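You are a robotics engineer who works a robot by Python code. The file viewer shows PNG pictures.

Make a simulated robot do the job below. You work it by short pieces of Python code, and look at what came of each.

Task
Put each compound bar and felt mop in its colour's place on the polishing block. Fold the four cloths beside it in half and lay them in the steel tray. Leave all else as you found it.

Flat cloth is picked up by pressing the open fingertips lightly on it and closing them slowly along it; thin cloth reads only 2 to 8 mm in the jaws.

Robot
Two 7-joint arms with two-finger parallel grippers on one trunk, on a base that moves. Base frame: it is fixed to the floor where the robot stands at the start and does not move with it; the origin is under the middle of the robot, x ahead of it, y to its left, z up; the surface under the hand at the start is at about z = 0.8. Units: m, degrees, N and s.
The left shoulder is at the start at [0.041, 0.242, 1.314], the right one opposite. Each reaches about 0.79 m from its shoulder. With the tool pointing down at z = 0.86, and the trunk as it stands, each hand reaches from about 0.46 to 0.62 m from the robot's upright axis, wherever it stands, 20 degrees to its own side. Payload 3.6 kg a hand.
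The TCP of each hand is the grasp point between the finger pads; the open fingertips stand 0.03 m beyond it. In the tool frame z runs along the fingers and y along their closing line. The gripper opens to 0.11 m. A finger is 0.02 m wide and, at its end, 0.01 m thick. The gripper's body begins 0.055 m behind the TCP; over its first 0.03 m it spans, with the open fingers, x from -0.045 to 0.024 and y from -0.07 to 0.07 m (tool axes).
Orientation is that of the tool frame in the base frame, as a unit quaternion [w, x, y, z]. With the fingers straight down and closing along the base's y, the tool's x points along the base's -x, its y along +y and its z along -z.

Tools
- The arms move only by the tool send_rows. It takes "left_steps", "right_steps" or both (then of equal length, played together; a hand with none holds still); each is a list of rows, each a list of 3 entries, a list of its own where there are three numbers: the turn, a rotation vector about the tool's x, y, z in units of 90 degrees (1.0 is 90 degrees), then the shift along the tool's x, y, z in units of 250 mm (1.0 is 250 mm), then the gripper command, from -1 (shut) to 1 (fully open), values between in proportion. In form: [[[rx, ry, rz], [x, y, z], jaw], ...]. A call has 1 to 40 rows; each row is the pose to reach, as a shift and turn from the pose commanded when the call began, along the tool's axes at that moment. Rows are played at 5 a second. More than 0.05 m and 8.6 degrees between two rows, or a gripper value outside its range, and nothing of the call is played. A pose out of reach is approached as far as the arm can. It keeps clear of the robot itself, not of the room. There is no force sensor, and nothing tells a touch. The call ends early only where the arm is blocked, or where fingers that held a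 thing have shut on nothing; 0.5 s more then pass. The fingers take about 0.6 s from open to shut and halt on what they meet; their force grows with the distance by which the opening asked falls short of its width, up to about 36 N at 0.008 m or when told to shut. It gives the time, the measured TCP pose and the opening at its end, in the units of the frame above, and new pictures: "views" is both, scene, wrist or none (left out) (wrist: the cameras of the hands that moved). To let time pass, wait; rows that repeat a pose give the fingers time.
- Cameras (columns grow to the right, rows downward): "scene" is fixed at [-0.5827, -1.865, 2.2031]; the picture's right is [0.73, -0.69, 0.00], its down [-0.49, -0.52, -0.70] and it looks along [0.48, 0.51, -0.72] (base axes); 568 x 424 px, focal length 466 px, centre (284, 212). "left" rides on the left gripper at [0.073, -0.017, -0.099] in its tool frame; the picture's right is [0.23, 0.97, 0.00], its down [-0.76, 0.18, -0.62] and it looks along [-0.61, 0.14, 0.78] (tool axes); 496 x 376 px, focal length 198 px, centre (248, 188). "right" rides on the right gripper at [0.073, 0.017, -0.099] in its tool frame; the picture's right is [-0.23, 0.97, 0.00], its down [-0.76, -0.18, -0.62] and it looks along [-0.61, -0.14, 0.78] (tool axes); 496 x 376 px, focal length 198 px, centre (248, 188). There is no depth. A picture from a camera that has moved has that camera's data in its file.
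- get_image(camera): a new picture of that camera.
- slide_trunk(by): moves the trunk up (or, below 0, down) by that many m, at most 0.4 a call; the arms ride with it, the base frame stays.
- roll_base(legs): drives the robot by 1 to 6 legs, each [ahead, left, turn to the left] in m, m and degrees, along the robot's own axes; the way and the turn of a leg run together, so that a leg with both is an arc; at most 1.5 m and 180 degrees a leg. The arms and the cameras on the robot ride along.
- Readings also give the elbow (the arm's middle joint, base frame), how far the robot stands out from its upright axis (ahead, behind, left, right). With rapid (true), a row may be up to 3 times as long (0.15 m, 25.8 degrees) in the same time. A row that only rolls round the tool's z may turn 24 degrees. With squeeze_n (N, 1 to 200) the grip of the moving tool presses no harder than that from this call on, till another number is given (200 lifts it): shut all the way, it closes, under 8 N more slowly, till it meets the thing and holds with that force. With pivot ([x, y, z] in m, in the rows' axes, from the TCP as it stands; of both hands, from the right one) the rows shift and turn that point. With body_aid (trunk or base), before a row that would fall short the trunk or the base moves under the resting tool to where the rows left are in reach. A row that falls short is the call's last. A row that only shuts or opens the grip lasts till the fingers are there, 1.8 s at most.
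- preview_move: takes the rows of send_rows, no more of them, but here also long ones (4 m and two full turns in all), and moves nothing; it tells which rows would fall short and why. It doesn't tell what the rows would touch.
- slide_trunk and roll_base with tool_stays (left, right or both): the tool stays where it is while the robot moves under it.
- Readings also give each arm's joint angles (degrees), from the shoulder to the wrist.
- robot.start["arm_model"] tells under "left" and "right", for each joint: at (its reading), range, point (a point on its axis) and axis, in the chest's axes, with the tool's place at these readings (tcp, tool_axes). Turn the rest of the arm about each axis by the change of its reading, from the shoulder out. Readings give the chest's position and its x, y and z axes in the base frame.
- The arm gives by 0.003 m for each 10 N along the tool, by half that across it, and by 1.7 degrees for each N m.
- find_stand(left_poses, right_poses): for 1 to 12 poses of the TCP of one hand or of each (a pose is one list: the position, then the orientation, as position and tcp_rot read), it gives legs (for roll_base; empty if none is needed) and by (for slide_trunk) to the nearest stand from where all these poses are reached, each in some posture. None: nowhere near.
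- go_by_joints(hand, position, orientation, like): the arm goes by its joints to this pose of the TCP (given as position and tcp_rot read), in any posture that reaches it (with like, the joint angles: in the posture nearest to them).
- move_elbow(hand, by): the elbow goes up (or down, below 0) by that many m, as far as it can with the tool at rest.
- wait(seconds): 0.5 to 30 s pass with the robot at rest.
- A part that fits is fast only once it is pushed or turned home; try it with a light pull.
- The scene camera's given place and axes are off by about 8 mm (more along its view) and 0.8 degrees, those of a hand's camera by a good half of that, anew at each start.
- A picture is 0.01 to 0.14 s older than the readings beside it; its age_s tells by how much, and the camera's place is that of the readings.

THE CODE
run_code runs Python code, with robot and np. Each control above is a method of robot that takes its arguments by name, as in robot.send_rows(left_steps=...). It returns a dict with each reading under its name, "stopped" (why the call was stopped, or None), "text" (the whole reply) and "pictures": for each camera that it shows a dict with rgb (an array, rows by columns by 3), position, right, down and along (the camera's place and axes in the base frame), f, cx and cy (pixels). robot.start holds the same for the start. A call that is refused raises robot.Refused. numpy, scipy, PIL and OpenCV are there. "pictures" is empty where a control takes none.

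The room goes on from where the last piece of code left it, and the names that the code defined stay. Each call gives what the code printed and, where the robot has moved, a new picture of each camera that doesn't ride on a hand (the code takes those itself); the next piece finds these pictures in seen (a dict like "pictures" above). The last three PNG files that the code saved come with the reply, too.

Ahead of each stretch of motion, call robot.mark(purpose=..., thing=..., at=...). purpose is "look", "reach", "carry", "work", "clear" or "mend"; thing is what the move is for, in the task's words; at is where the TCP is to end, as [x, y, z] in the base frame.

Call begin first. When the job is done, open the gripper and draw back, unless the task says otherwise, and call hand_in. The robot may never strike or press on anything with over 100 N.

Request:
begin()

```text
The code runs in /workdir/runs/start0.
time: 0.0
left_position: [0.3419, -0.0602, 0.9861]
left_tcp_rot: [0.0, 0.0, 1.0, -0.001]
left_gripper_width: 0.11
left_joint angles: [91.5, 0.1, -114.1, 96.1, -116.2, 77.4, -104.7]
left_elbow: [0.352, 0.2159, 1.2921]
right_position: [0.2209, -0.3473, 0.9975]
right_tcp_rot: [-0.002, -0.004, 1.0, 0.004]
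right_gripper_width: 0.11
right_joint angles: [-10.4, 88.5, -19.5, 143.5, 86.9, -86.3, 82.7]
right_elbow: [0.0631, -0.5531, 1.2901]
trunk travel left (down, up): [-0.428, 0.335]
robot x, y, heading: [0.0029, -0.0035, 0.1]
stands out: [0.41, 0.27, 0.29, 0.63]
chest position: [0.014, -0.0124, 1.3157]
chest axes: [[0.9986, 0.0005, -0.0524], [0.0, 1.0, 0.0094], [0.0524, -0.0094, 0.9986]]
at 0 s; pictures: scene
```

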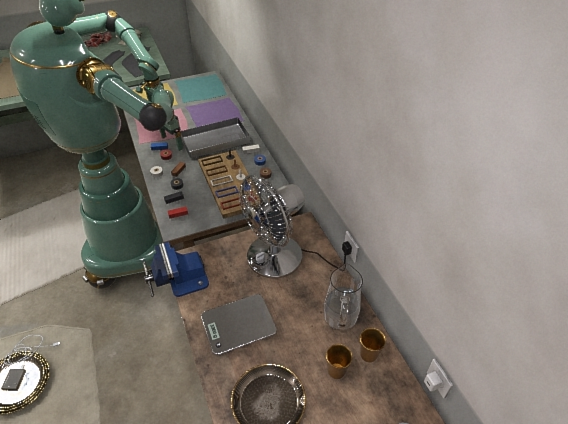

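```python
from PIL import Image
import json
print(robot.start.keys())
print(robot.start['text'])
print(robot.start['arm_model'])
def save(p,name,sc=2,crop=None):
    im=Image.fromarray(p['rgb'] if isinstance(p,dict) else p)
    if crop: im=im.crop(crop)
    im=im.resize((int(im.width*sc),int(im.height*sc)),Image.LANCZOS); im.save(name)
S0=robot.get_image(camera='scene'); print(S0.keys()); 
S0=S0['pictures']['scene']
L0=robot.get_image(camera='left')['pictures']['left']
R0=robot.get_image(camera='right')['pictures']['right']
for p in (S0,L0,R0): print({k:v for k,v in p.items() if k!='rgb'})
save(S0,'s.png',5,(110,50,330,260)); save(L0,'l.png',2.5); save(R0,'r.png',2.5)
```

```text
dict_keys(['stopped', 'text', 'time', 'left_position', 'left_tcp_rot', 'left_gripper_width', 'left_joint angles', 'left_elbow', 'right_position', 'right_tcp_rot', 'right_gripper_width', 'right_joint angles', 'right_elbow', 'trunk travel left (down, up)', 'robot x, y, heading', 'stands out', 'chest position', 'chest axes', 'pictures', 'arm_model'])
time: 0.0
left_position: [0.3419, -0.0602, 0.9861]
left_tcp_rot: [0.0, 0.0, 1.0, -0.001]
left_gripper_width: 0.11
left_joint angles: [91.5, 0.1, -114.1, 96.1, -116.2, 77.4, -104.7]
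left_elbow: [0.352, 0.2159, 1.2921]
right_position: [0.2209, -0.3473, 0.9975]
right_tcp_rot: [-0.002, -0.004, 1.0, 0.004]
right_gripper_width: 0.11
right_joint angles: [-10.4, 88.5, -19.5, 143.5, 86.9, -86.3, 82.7]
right_elbow: [0.0631, -0.5531, 1.2901]
trunk travel left (down, up): [-0.428, 0.335]
robot x, y, heading: [0.0029, -0.0035, 0.1]
stands out: [0.41, 0.27, 0.29, 0.63]
chest position: [0.014, -0.0124, 1.3157]
chest axes: [[0.9986, 0.0005, -0.0524], [0.0, 1.0, 0.0094], [0.0524, -0.0094, 0.9986]]
{'left': {'at': [91.53, 0.13, -114.06, 96.07, -116.24, 77.44, -104.69], 'range': [[-66.0, 170.0], [-23.0, 147.0], [-147.0, 147.0], [2.0, 144.0], [-164.0, 164.0], [-164.0, 164.0], [-172.0, 172.0]], 'point': [[0.0266, 0.186, -0.0023], [0.0267, 0.254, -0.0029], [0.1202, 0.2542, -0.0009], [0.3389, 0.2279, -0.0078], [0.3591, 0.1411, -0.0452], [0.3405, -0.0375, -0.1233], [0.3431, -0.0387, -0.1782]], 'axis': [[-0.0005, -1.0, 0.0094], [-0.0217, 0.0094, 0.9997], [-0.9998, -0.002, -0.0217], [0.0191, 0.3991, -0.9167], [0.0953, 0.912, 0.399], [0.8134, 0.2296, 0.5345], [-0.0472, 0.0211, 0.9987]], 'slides': [False, False, False, False, False, False, False], 'tcp': [0.3494, -0.0415, -0.3131], 'tool_axes': [[-0.9989, 0.0005, -0.0473], [0.0015, 0.9998, -0.021], [0.0472, -0.0211, -0.9987]]}, 'right': {'at': [-10.36, 88.52, -19.53, 143.53, 86.88, -86.26, 82.73], 'range': [[-66.0, 170.0], [-23.0, 147.0], [-147.0, 147.0], [2.0, 144.0], [-164.0, 164.0], [-164.0, 164.0], [-172.0, 172.0]], 'point': [[0.0265, -0.1614, 0.001], [0.0264, -0.2294, 0.0016], [0.0259, -0.323, 0.0001], [0.05, -0.5412, -0.018], [0.1179, -0.4842, -0.0564], [0.2194, -0.3263, -0.1124], [0.2219, -0.327, -0.1673]], 'axis': [[-0.0005, -1.0, 0.0094], [-0.9828, 0.0022, 0.1846], [-0.0053, -0.9999, -0.016], [0.5025, -0.0165, 0.8644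], [0.5181, 0.8062, -0.2858], [0.8813, -0.109, -0.4599], [0.0448, -0.0119, -0.9989]], 'slides': [False, False, False, False, False, False, False], 'tcp': [0.2279, -0.3286, -0.3022], 'tool_axes': [[-0.999, -0.0077, -0.0447], [-0.0072, 0.9999, -0.0122], [0.0448, -0.0119, -0.9989]]}}
dict_keys(['stopped', 'text', 'taken', 'pictures'])
{'position': array([-0.5827, -1.865 ,  2.2031]), 'right': array([ 0.7265, -0.6871,  0.    ]), 'down': array([-0.492 , -0.5203, -0.698 ]), 'along': array([ 0.4796,  0.5071, -0.7161]), 'f': 465.7, 'cx': 284.0, 'cy': 212.0, 'age_s': 0.09}
{'position': array([ 0.2689, -0.0761,  1.0852]), 'right': array([-0.2264,  0.9741, -0.0022]), 'down': array([0.7615, 0.1784, 0.623 ]), 'along': array([ 0.6073,  0.1394, -0.7821]), 'f': 198.4, 'cx': 248.0, 'cy': 188.0, 'age_s': 0.048}
{'position': array([ 0.1476, -0.3304,  1.0973]), 'right': array([0.2198, 0.9756, 0.0064]), 'down': array([ 0.7642, -0.1763,  0.6203]), 'along': array([ 0.6063, -0.1315, -0.7843]), 'f': 198.4, 'cx': 248.0, 'cy': 188.0, 'age_s': 0.03}
at 0 s; pictures: s.png, l.png, r.png
```

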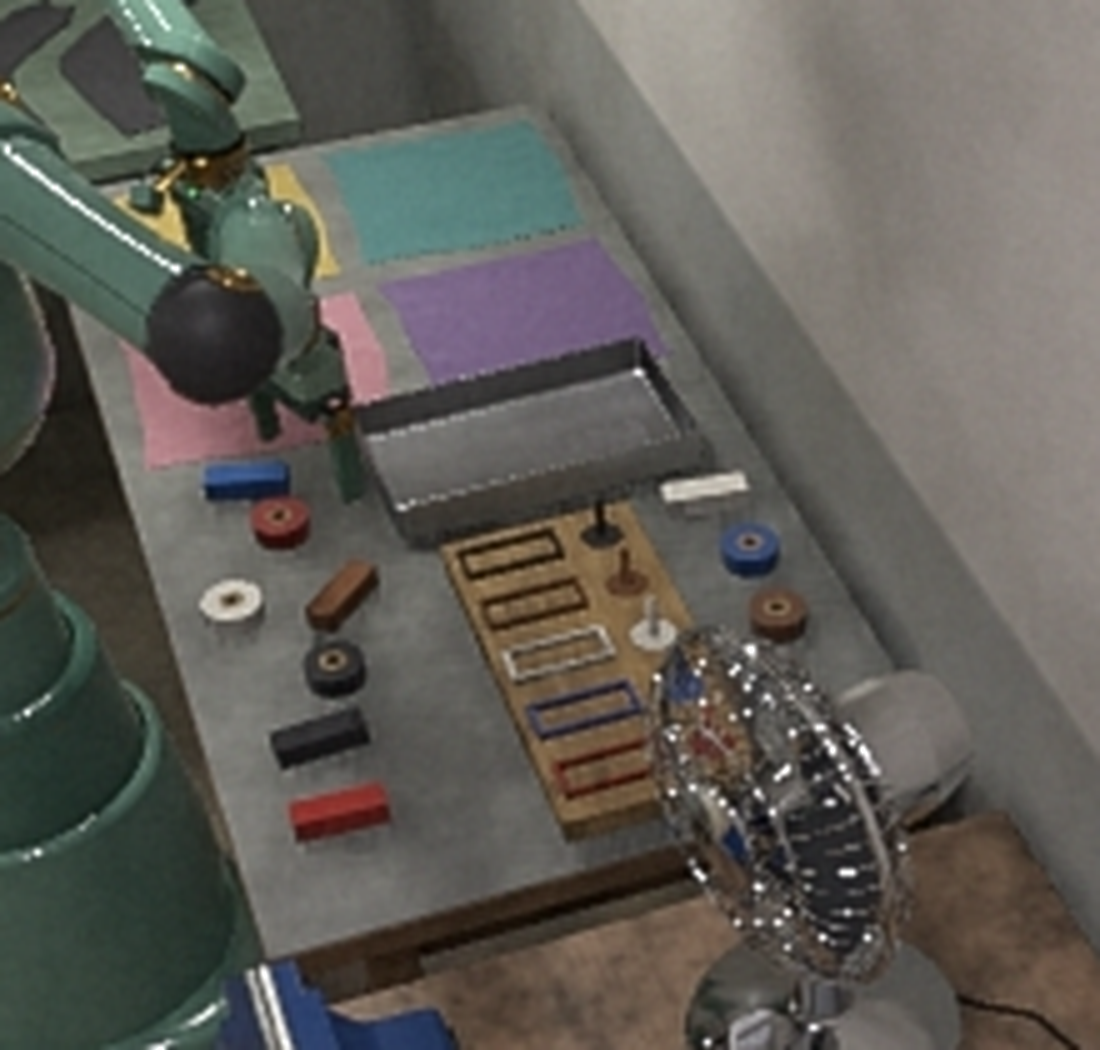

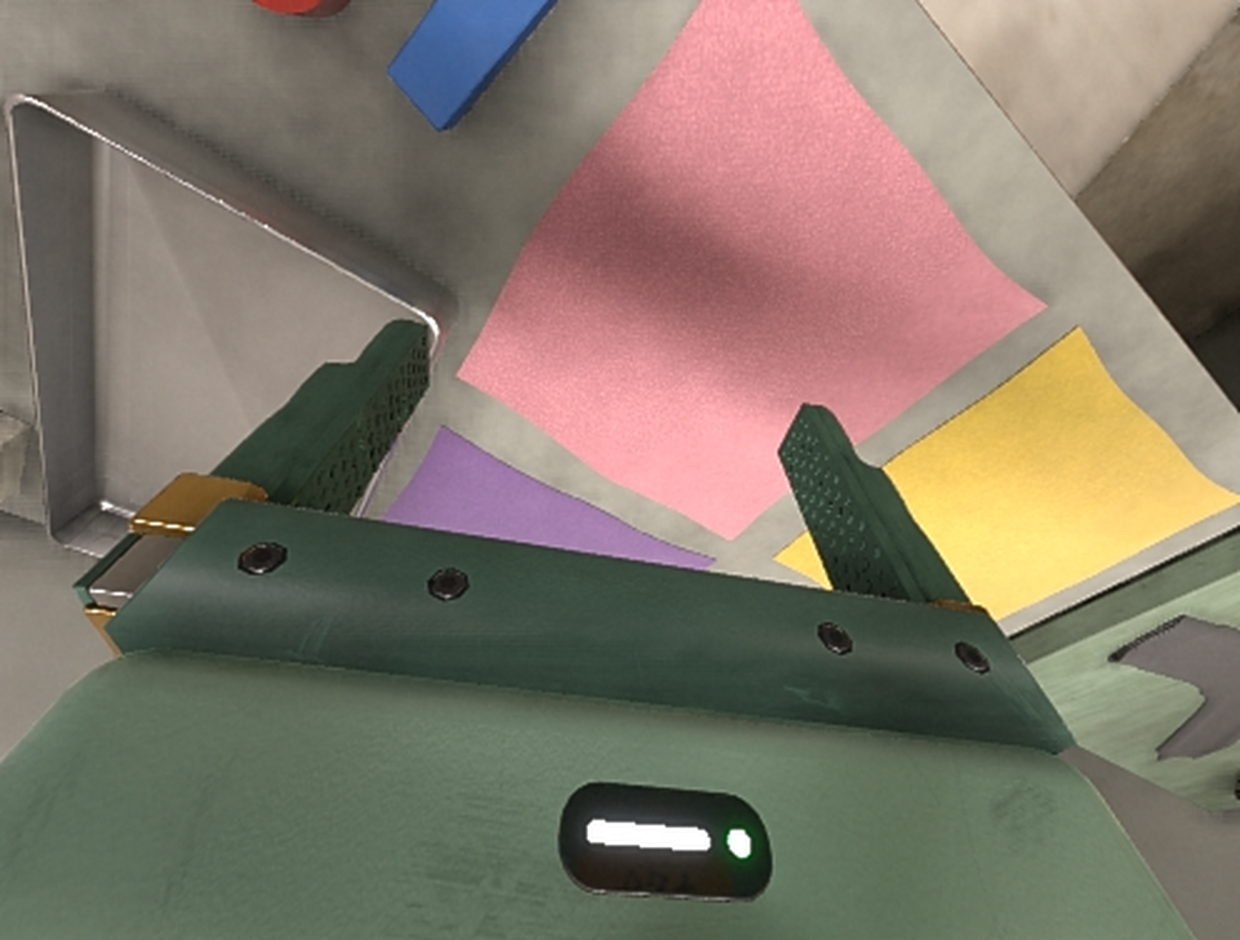

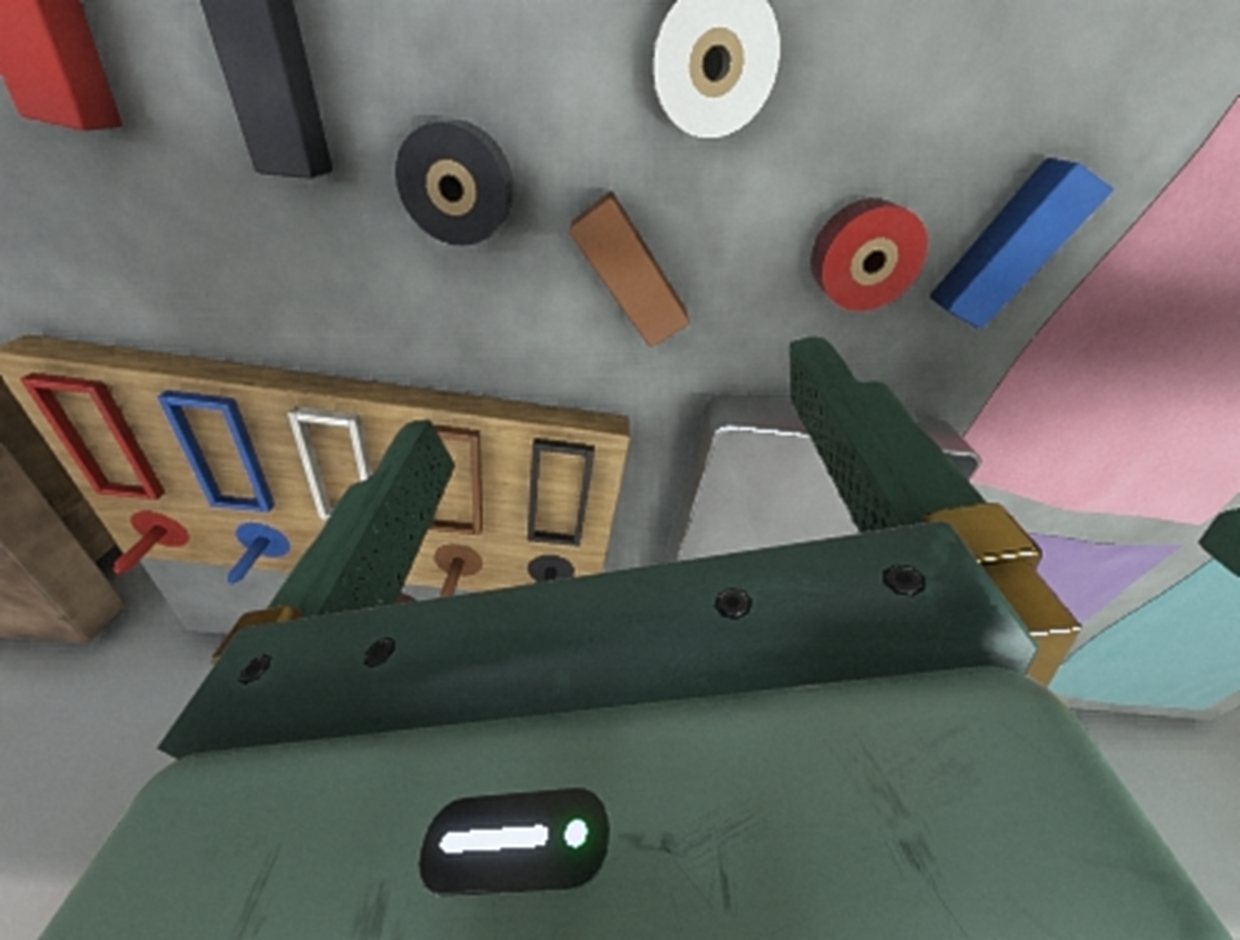

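```python
import cv2
from scipy.spatial.transform import Rotation as Rot, Slerp
def ray(p,u,v):
    d=p['along']+p['right']*(u-p['cx'])/p['f']+p['down']*(v-p['cy'])/p['f']
    return d/np.linalg.norm(d)
def hit(p,u,v,z):
    d=ray(p,u,v); return p['position']+d*(z-p['position'][2])/d[2]
def proj(p,X):
    X=np.asarray(X,float)-p['position']
    z=X@p['along']; return np.stack([p['cx']+p['f']*(X@p['right'])/z,p['cy']+p['f']*(X@p['down'])/z],-1)
def tri(obs):
    A=np.zeros((3,3));b=np.zeros(3)
    for p,u,v in obs:
        d=ray(p,u,v);M=np.eye(3)-np.outer(d,d);A+=M;b+=M@p['position']
    X=np.linalg.solve(A,b)
    return X,[np.round(proj(p,X)-[u,v],1) for p,u,v in obs]
def ortho(p,z,xr,yr,res=0.001,name=None,grid=0.05):
    # picture up = +x, picture left = +y
    xs=np.arange(xr[1],xr[0],-res); ys=np.arange(yr[1],yr[0],-res)
    Y,X=np.meshgrid(ys,xs); P=np.stack([X,Y,np.full_like(X,z)],-1)
    uv=proj(p,P).astype(np.float32)-0.5
    front=((P-p['position'])@p['along'])>0
    im=cv2.remap(p['rgb'],uv[...,0],uv[...,1],cv2.INTER_CUBIC); im[~front]=0
    im=np.ascontiguousarray(im)
    if grid:
        ov=im.copy()
        for x in np.arange(np.ceil(xr[0]/grid)*grid,xr[1],grid):
            r=int(round((xr[1]-x)/res)); cv2.line(ov,(0,r),(im.shape[1],r),(255,255,0),1); cv2.putText(im,'%.2f'%x,(2,r-2),0,0.4,(0,255,255),1);cv2.putText(ov,'%.2f'%x,(2,r-2),0,0.4,(0,255,255),1)
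        for y in np.arange(np.ceil(yr[0]/grid)*grid,yr[1],grid):
            c=int(round((yr[1]-y)/res)); cv2.line(ov,(c,0),(c,im.shape[0]),(255,255,0),1); cv2.putText(im,'%.2f'%y,(c+2,12),0,0.4,(0,255,255),1);cv2.putText(ov,'%.2f'%y,(c+2,12),0,0.4,(0,255,255),1)
        im=cv2.addWeighted(im,0.75,ov,0.25,0)
    if name: Image.fromarray(im).save(name)
    return im
ortho(S0,0.8,(0,1.0),(-0.9,0.6),0.001,'s.png',0.1)
ortho(L0,0.8,(0,1.0),(-0.9,0.6),0.001,'l.png',0.1)
ortho(R0,0.8,(0,1.0),(-0.9,0.6),0.001,'r.png',0.1);
```

```text
at 0 s; pictures: s.png, l.png, r.png
```

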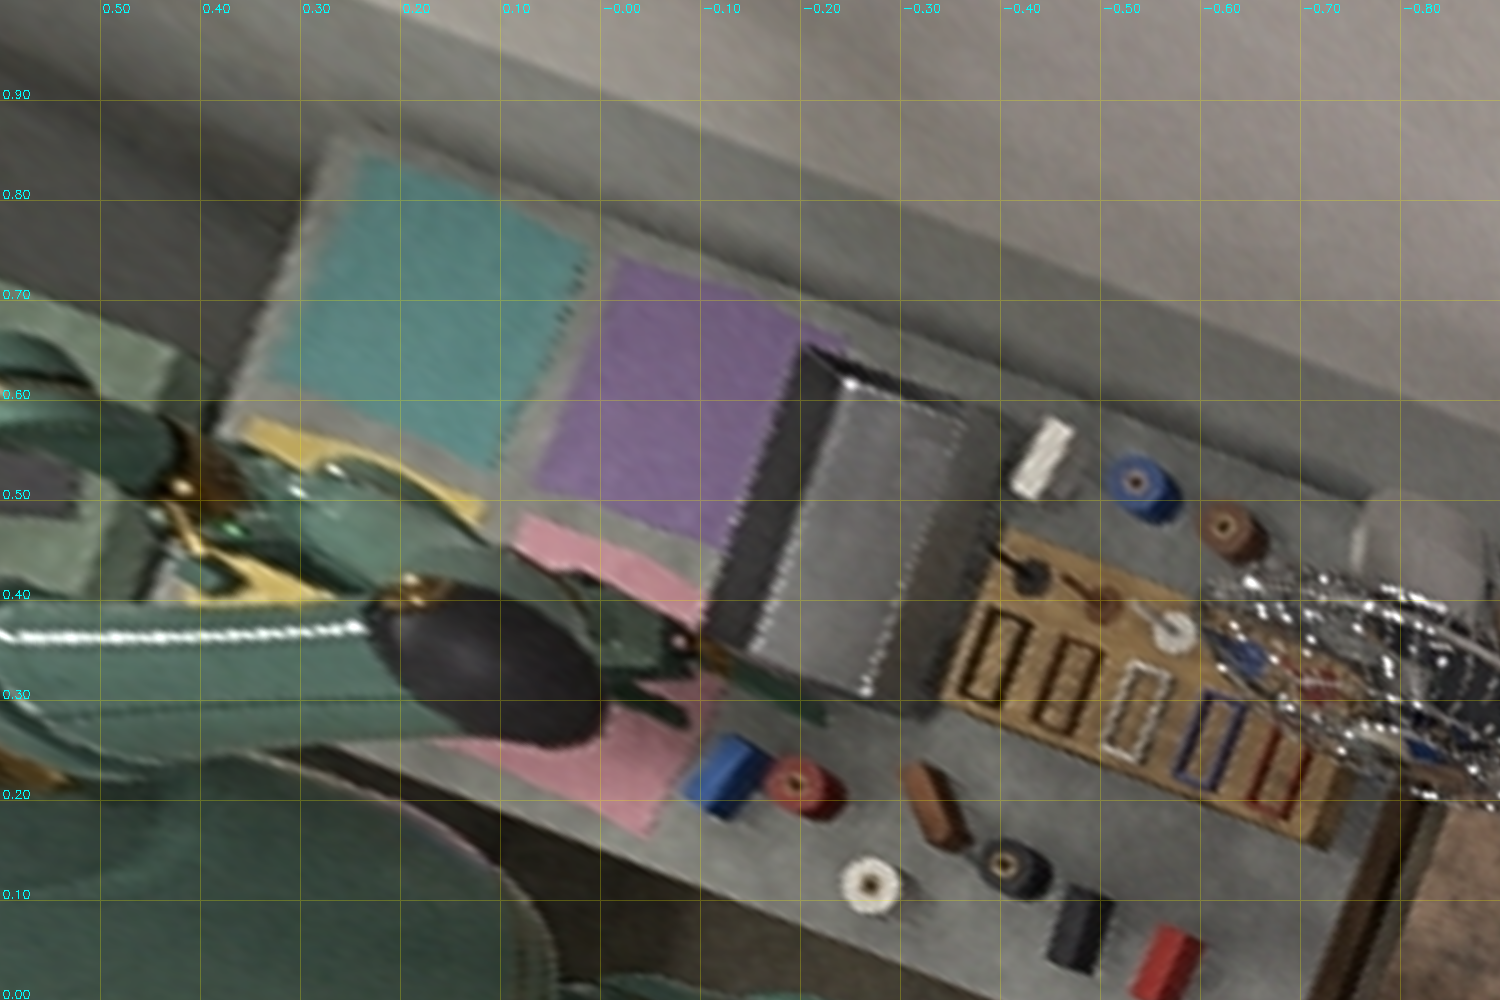

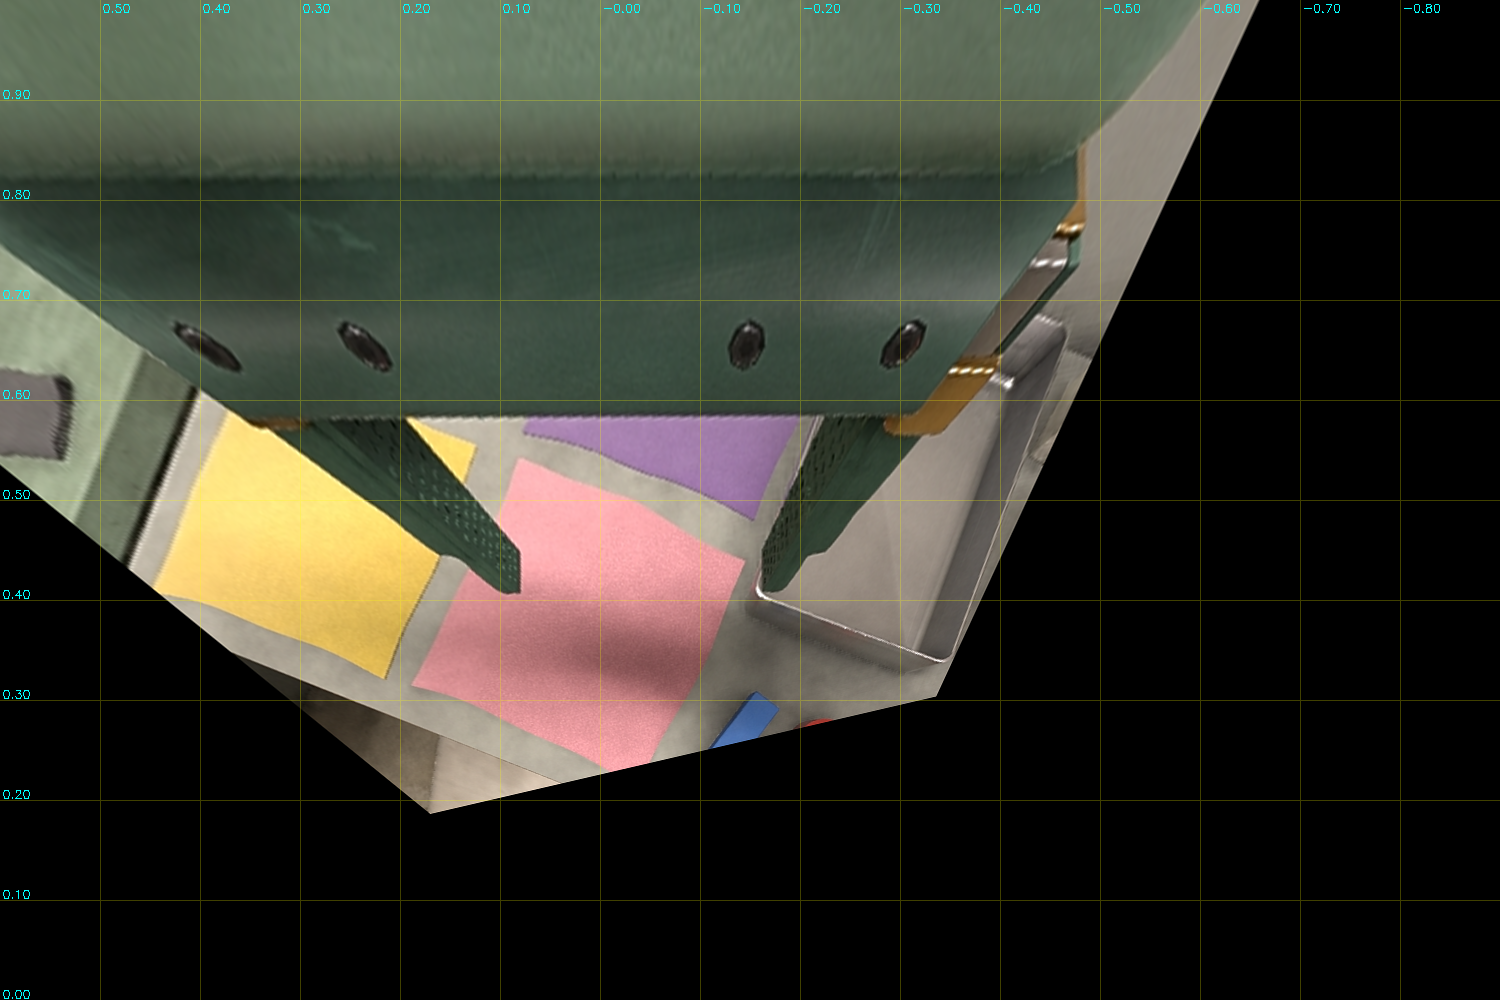

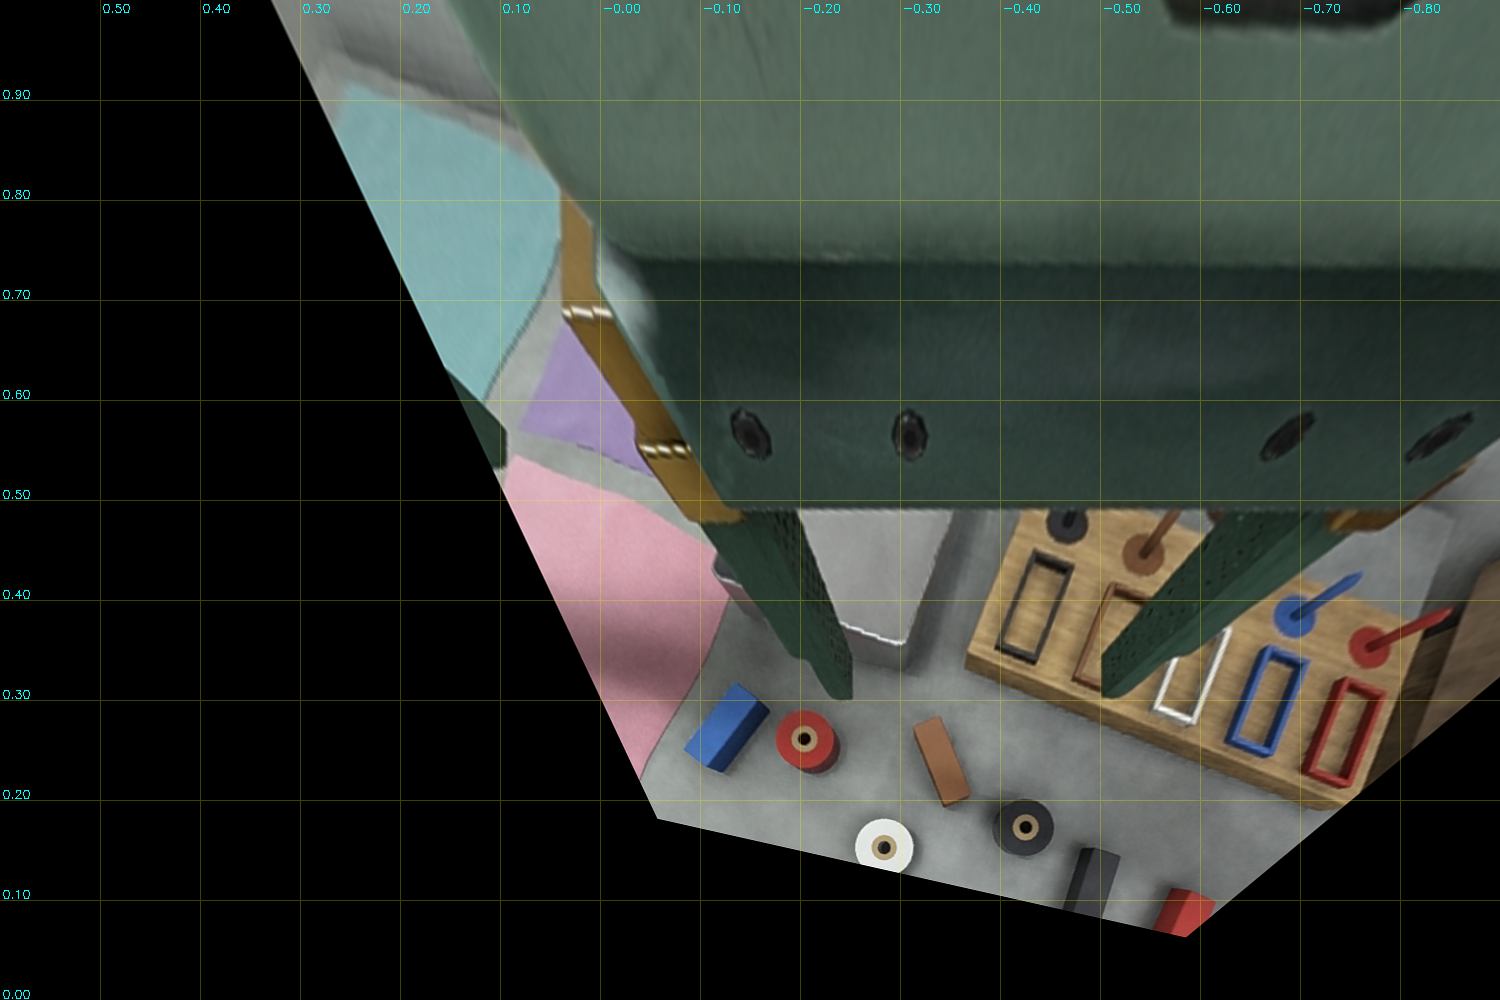

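```python
def zoom(p,crop,sc,name,step=10,marks=None):
    rgb=p['rgb'] if isinstance(p,dict) else p
    x0,y0,x1,y1=crop
    im=cv2.resize(rgb[y0:y1,x0:x1],None,fx=sc,fy=sc,interpolation=cv2.INTER_CUBIC)
    im=np.ascontiguousarray(im)
    if step:
        for x in range(int(np.ceil(x0/step))*step,x1,step):
            c=int((x-x0)*sc); cv2.line(im,(c,0),(c,8),(255,255,0),1); cv2.putText(im,str(x),(c+2,20),0,0.4,(0,255,255),1)
        for y in range(int(np.ceil(y0/step))*step,y1,step):
            r=int((y-y0)*sc); cv2.line(im,(0,r),(8,r),(255,255,0),1); cv2.putText(im,str(y),(10,r+4),0,0.4,(0,255,255),1)
    if marks is not None:
        for m in np.atleast_2d(marks):
            c=(int(round((m[0]-x0)*sc)),int(round((m[1]-y0)*sc))); cv2.drawMarker(im,c,(0,255,0),cv2.MARKER_CROSS,9,1)
    Image.fromarray(im).save(name)
def avg(cam,n=8):
    ps=[robot.get_image(camera=cam)['pictures'][cam] for i in range(n)]
    p=dict(ps[-1]); p['rgb']=np.clip(np.mean([q['rgb'].astype(float) for q in ps],0)+0.5,0,255).astype(np.uint8); return p
S0=avg('scene');L0=avg('left',4);R0=avg('right',4)
zoom(S0,(130,130,290,250),10,'s.png')
zoom(S0,(110,60,270,170),10,'s2.png')
zoom(R0,(0,0,496,260),3,'r.png',20)
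print(robot.get_image(camera='scene')['text'])
```

```text
taken
at 0 s; pictures: s.png, s2.png, r.png
```

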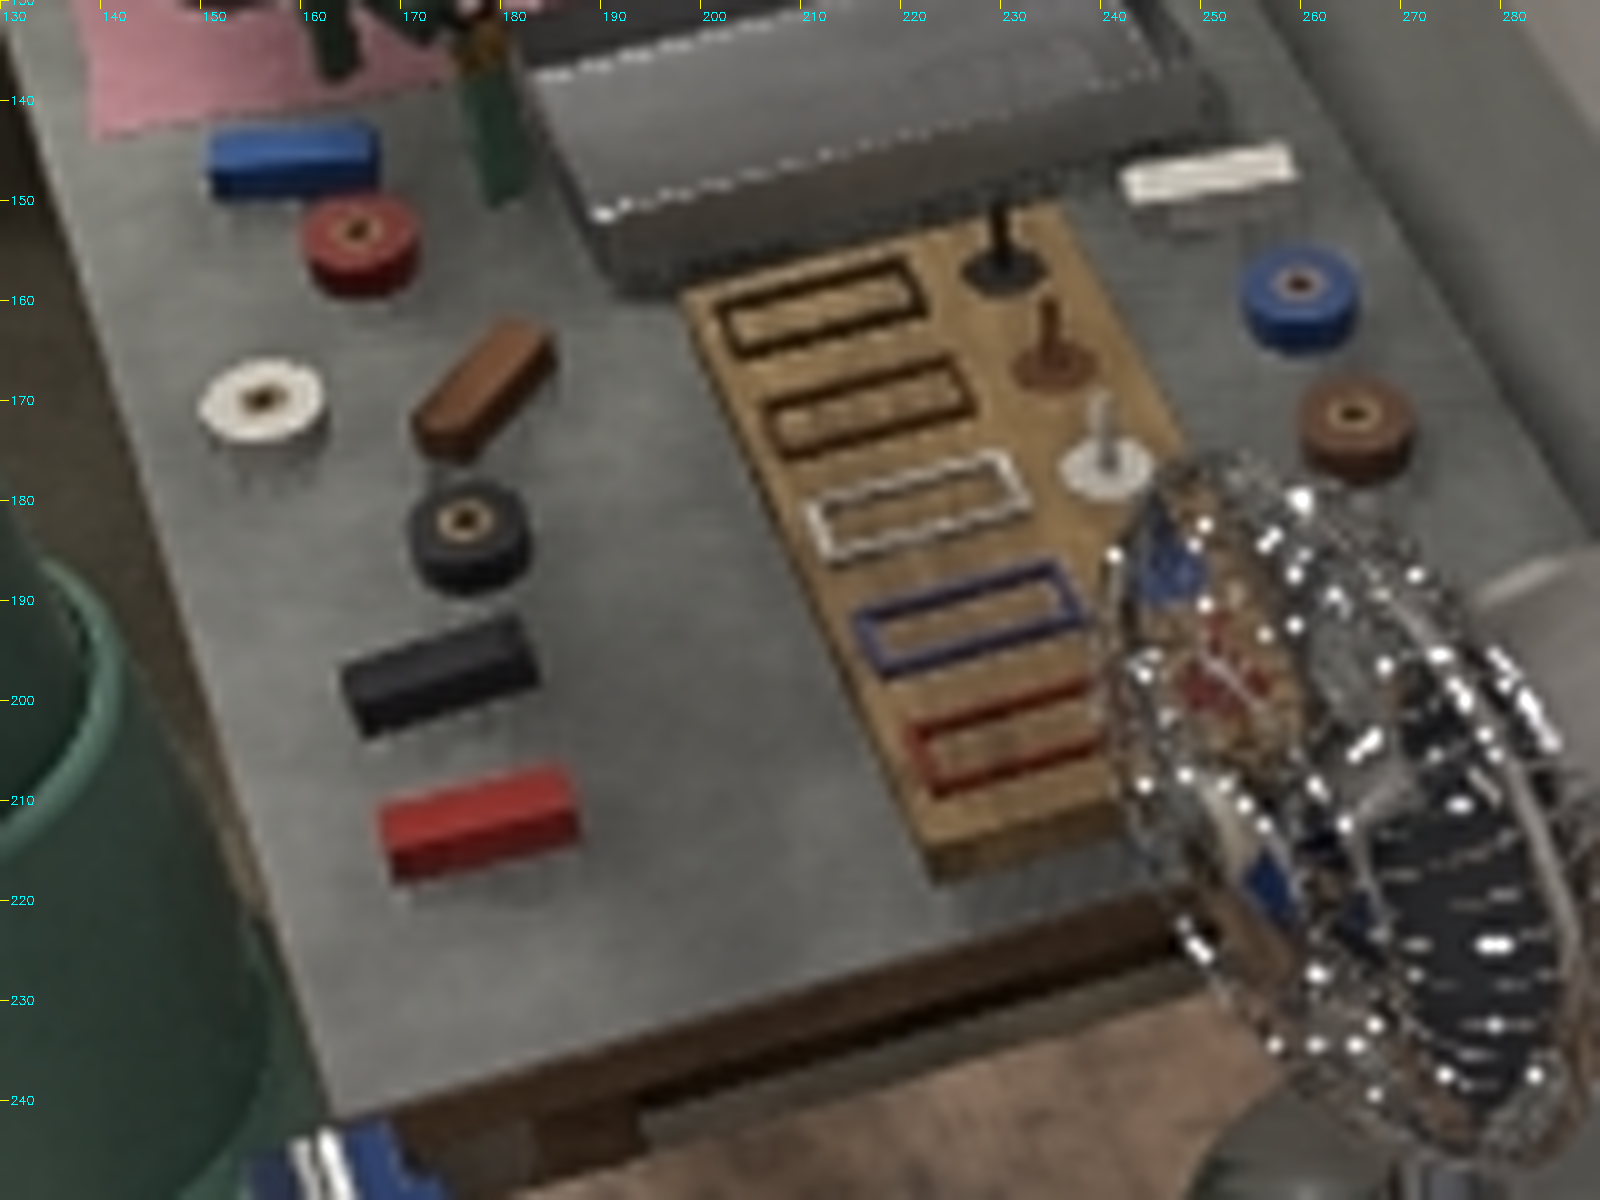

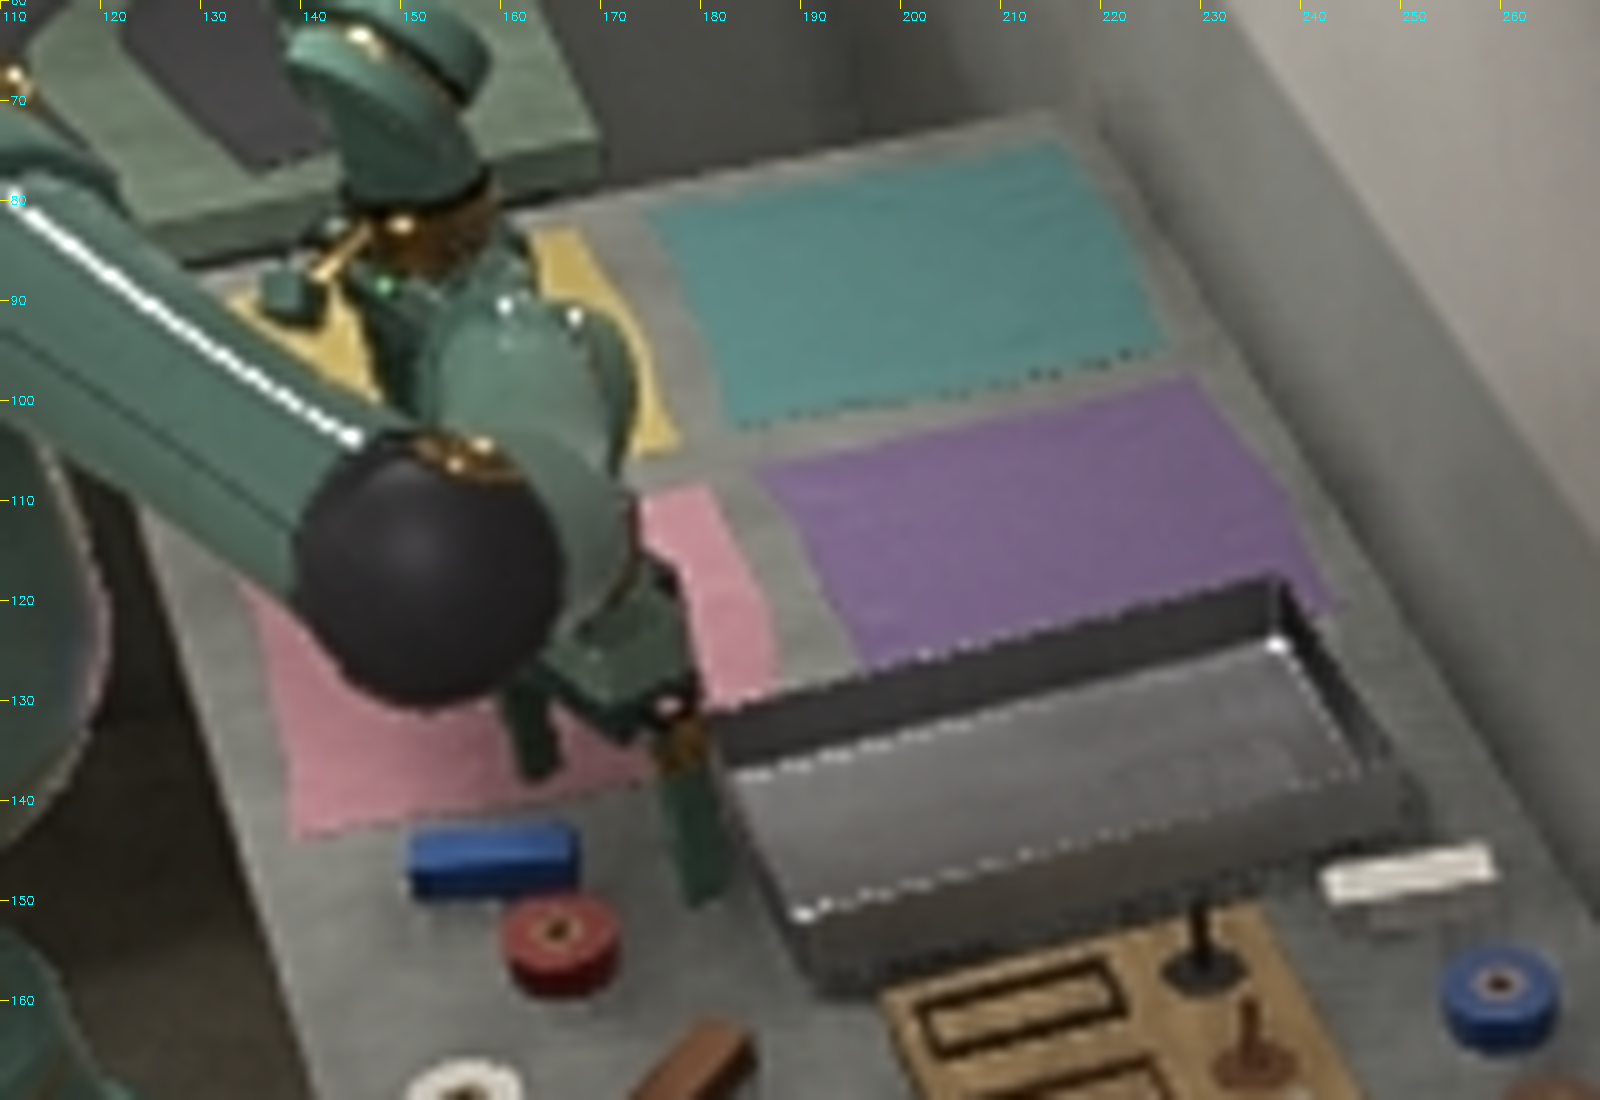

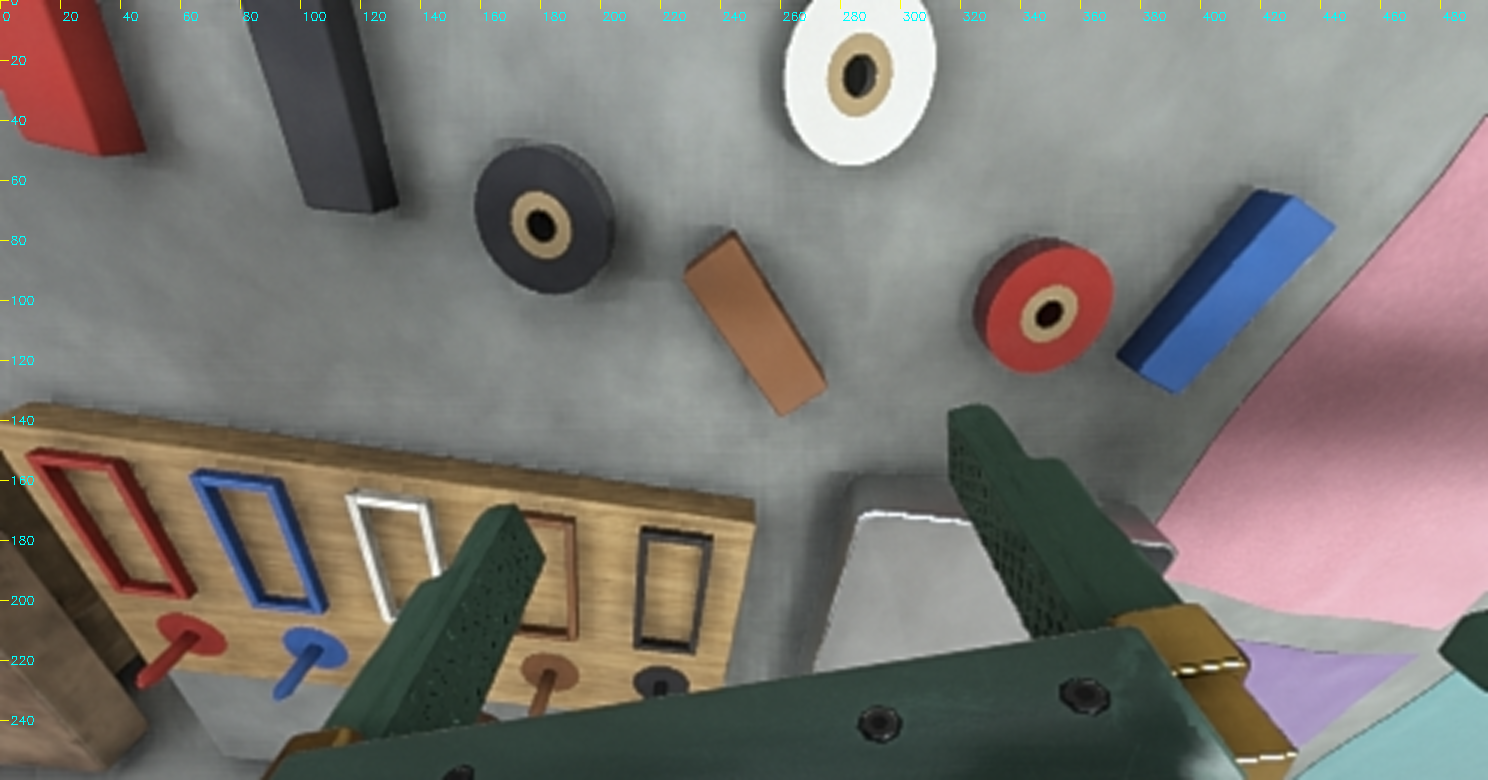

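```python
from scipy.optimize import least_squares
def corr(p,x):
    q=dict(p); R=Rot.from_rotvec(x[3:6]).as_matrix()
    q['position']=p['position']+x[:3]
    for k in('right','down','along'): q[k]=R@p[k]
    return q
pts={
'rm':dict(S=(165.7,153.1),R=(349.7,104.3)),
'wm':dict(S=(156.2,169.9),R=(286.3,25.0)),
'km':dict(S=(176.5,182.1),R=(180.3,75.3)),
'kp':dict(S=(230.3,157.1),R=(220.3,228)),
'np':dict(S=(235.4,166.7),R=(183.3,224)),
'bl':dict(S=(198.0,159.1),R=(252,174.3)),
'br':dict(S=(223.5,218.4),R=(11,134)),
'pink':dict(S=(180.5,108.3),R=(480,209.6),L=(293.2,216.4)),
'purple':dict(S=(185.7,106.9),R=(473.3,218.3),L=(286.4,224)),
'yellow':dict(S=(178.3,104.8),L=(309.6,223.2)),
'bb':dict(R=(392.3,131.7),L=(177.6,52.4),S=(166.8,142.2)),
}
names=list(pts)
cams0=dict(S=S0,L=L0,R=R0)
X0=np.array([hit(cams0['R' if 'R' in pts[n] else 'L'],*pts[n]['R' if 'R' in pts[n] else 'L'],0.81) for n in names])
def res(x):
    cams={k:corr(cams0[k],x[6*i:6*i+6]) for i,k in enumerate('SLR')}
    X=x[18:].reshape(-1,3); r=[]
    for n,P in zip(names,X):
        for k,uv in pts[n].items(): r+=list((proj(cams[k],P)-uv)/(0.4 if k=='S' else 0.7))
    r+=list(x[:3]/0.01)+list(x[3:6]/np.radians(0.8))
    for i in (1,2): r+=list(x[6*i:6*i+3]/0.004)+list(x[6*i+3:6*i+6]/np.radians(0.45))
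    z=dict(zip(names,X[:,2]))
    r+=[(z['rm']-z['wm'])/5e-4,(z['rm']-z['km'])/5e-4,(z['kp']-z['np'])/5e-4,(z['kp']-z['bl']-0.001)/1e-3,(z['pink']-z['purple'])/5e-4,(z['pink']-z['yellow'])/5e-4,(z['pink']-z['br']-0.001)/1e-3]
    return np.array(r)
sol=least_squares(res,np.r_[np.zeros(18),X0.ravel()])
x=sol.x; print(sol.cost)
for i,k in enumerate('SLR'): print(k,np.round(x[6*i:6*i+3],4),np.round(np.degrees(x[6*i+3:6*i+6]),2))
for n,P in zip(names,x[18:].reshape(-1,3)): print(n,np.round(P,4))
Sx=x[:6].copy(); Sc=corr(S0,Sx)
save(S0,'s.png',3)
```

```text
6.127733318725104
S [ 0.0042 -0.0073 -0.0062] [ 0.27 -0.6  -0.75]
L [-0.0002 -0.0006  0.0011] [-0.03 -0.05  0.05]
R [-0.0004  0.0018 -0.0001] [-0.38  0.05 -0.22]
rm [ 0.2543 -0.2114  0.815 ]
wm [ 0.1516 -0.2865  0.815 ]
km [ 0.1705 -0.4209  0.815 ]
kp [ 0.4504 -0.4578  0.8231]
np [ 0.4219 -0.5285  0.8231]
bl [ 0.3324 -0.3641  0.8223]
br [ 0.1886 -0.7269  0.7951]
pink [0.5468 0.0849 0.796 ]
purple [0.5737 0.0811 0.796 ]
yellow [0.5592 0.1272 0.796 ]
bb [ 0.3059 -0.1494  0.8197]
at 0 s; pictures: s.png
```

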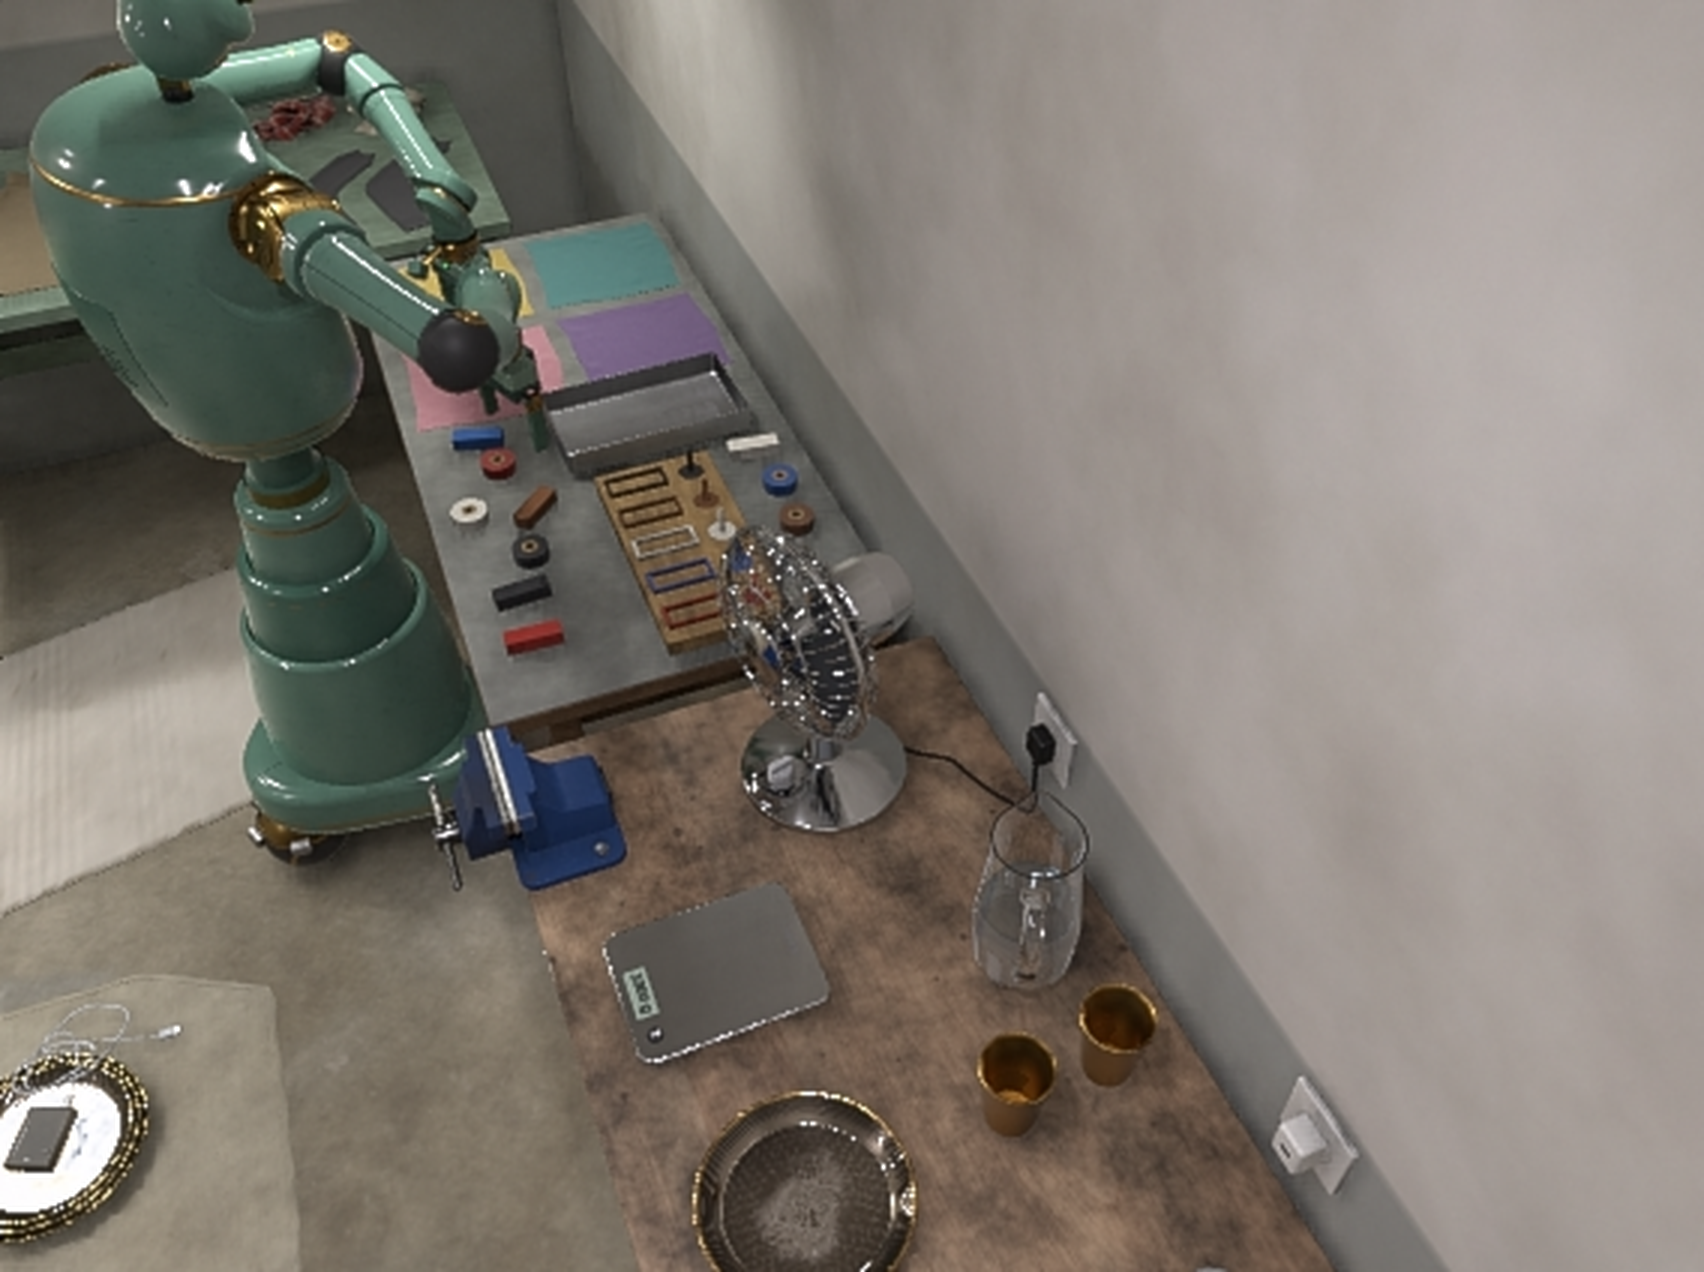

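```python
Lc=corr(L0,x[6:12]); Rc=corr(R0,x[12:18])
TH=np.radians(-21.6); U=np.array([np.cos(TH),np.sin(TH),0]); V=np.array([-np.sin(TH),np.cos(TH),0]); Z=np.array([0,0,1.])
ZT=0.795
def W(u,v,z): return u*U+v*V+z*Z
def T(P): P=np.asarray(P); return np.stack([P@U,P@V,P[...,2]],-1)
def orthoT(p,z,ur,vr,res=0.001,name=None,grid=0.05,marks=None):
    us=np.arange(ur[1],ur[0],-res); vs=np.arange(vr[1],vr[0],-res)
    Vv,Uu=np.meshgrid(vs,us); P=Uu[...,None]*U+Vv[...,None]*V+z*Z
    uv=proj(p,P).astype(np.float32)-0.5
    front=((P-p['position'])@p['along'])>0
    im=cv2.remap(p['rgb'],uv[...,0],uv[...,1],cv2.INTER_CUBIC); im[~front]=0
    im=np.ascontiguousarray(im)
    if grid:
        ov=im.copy(); tx=[]
        for x in np.arange(np.ceil(ur[0]/grid)*grid,ur[1],grid):
            r=int(round((ur[1]-x)/res)); cv2.line(ov,(0,r),(im.shape[1],r),(255,255,0),1); tx.append(('%.2f'%x,(2,r-2)))
        for y in np.arange(np.ceil(vr[0]/grid)*grid,vr[1],grid):
            c=int(round((vr[1]-y)/res)); cv2.line(ov,(c,0),(c,im.shape[0]),(255,255,0),1); tx.append(('%.2f'%y,(c+2,12)))
        im=cv2.addWeighted(im,0.8,ov,0.2,0)
        for t,o in tx: cv2.putText(im,t,o,0,0.4,(0,255,255),1)
    if marks is not None:
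        for m in marks: cv2.drawMarker(im,(int(round((vr[1]-m[1])/res)),int(round((ur[1]-m[0])/res))),(0,255,0),cv2.MARKER_CROSS,11,1)
    if name: Image.fromarray(im).save(name)
    return im
orthoT(Sc,ZT,(-0.3,0.95),(-1.2,0.9),0.00125,'s.png',0.1)
orthoT(Lc,ZT,(0.1,0.85),(-0.7,0.7),0.001,'l.png',0.05)
orthoT(Rc,ZT+0.022,(0.1,0.85),(-0.7,0.7),0.001,'r.png',0.05)
for nm,uv,z in [('whitebar',(250.9,147.4),ZT+.025),('bluemop',(259.9,158.5),ZT+.02),('brownmop',(265.3,171.4),ZT+.02),('redbar',(177.5,210.3),ZT+.025),('blackbar',(173.7,195.9),ZT+.025),('fanbase',(275,256),0.77),('vise',(167,260),0.86),('wheel',(96,279),0.05)]:
    print(nm,np.round(T(hit(Sc,*uv,z)),3))
def Rdown(yaw,tilt=0,roll=0):
    # yaw: deg relative to table-ahead (direction of tool -x); tilt: fingers lean toward that direction
    R0_=np.array([[-1,0,0],[0,1,0],[0,0,-1.]])
    return Rot.from_euler('z',np.degrees(TH)+yaw,degrees=True).as_matrix()@Rot.from_euler('y',-tilt,degrees=True).as_matrix()@Rot.from_euler('x',roll,degrees=True).as_matrix()@R0_
def quat(R): q=Rot.from_matrix(R).as_quat(); return [float(q[3]),float(q[0]),float(q[1]),float(q[2])]
def pose(P,R): return [float(a) for a in P]+quat(R)
for u in (0.25,0.35,0.5,0.6,0.7,0.76):
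    try:
        r=robot.find_stand(right_poses=[pose(W(u,-0.3,0.83),Rdown(0))]); print(u,r['text'])
    except Exception as e: print(u,e)
```

```text
whitebar [ 0.704 -0.222  0.82 ]
bluemop [ 0.716 -0.312  0.815]
brownmop [ 0.706 -0.41   0.815]
redbar [ 0.275 -0.512  0.82 ]
blackbar [ 0.28  -0.419  0.82 ]
fanbase [ 0.575 -0.857  0.77 ]
vise [ 0.175 -0.793  0.86 ]
wheel [-0.213 -0.074  0.05 ]
0.25 legs: []
by: 0.0
0.35 legs: []
by: 0.0
0.5 legs: []
by: 0.0
0.6 legs: []
by: -0.2
0.7 legs: []
by: -0.4
0.76 legs: [[0.0, -0.15, 0.0], [0.0, 0.0, 15.0]]
by: -0.2
at 0 s; pictures: scene, s.png, l.png, r.png
```

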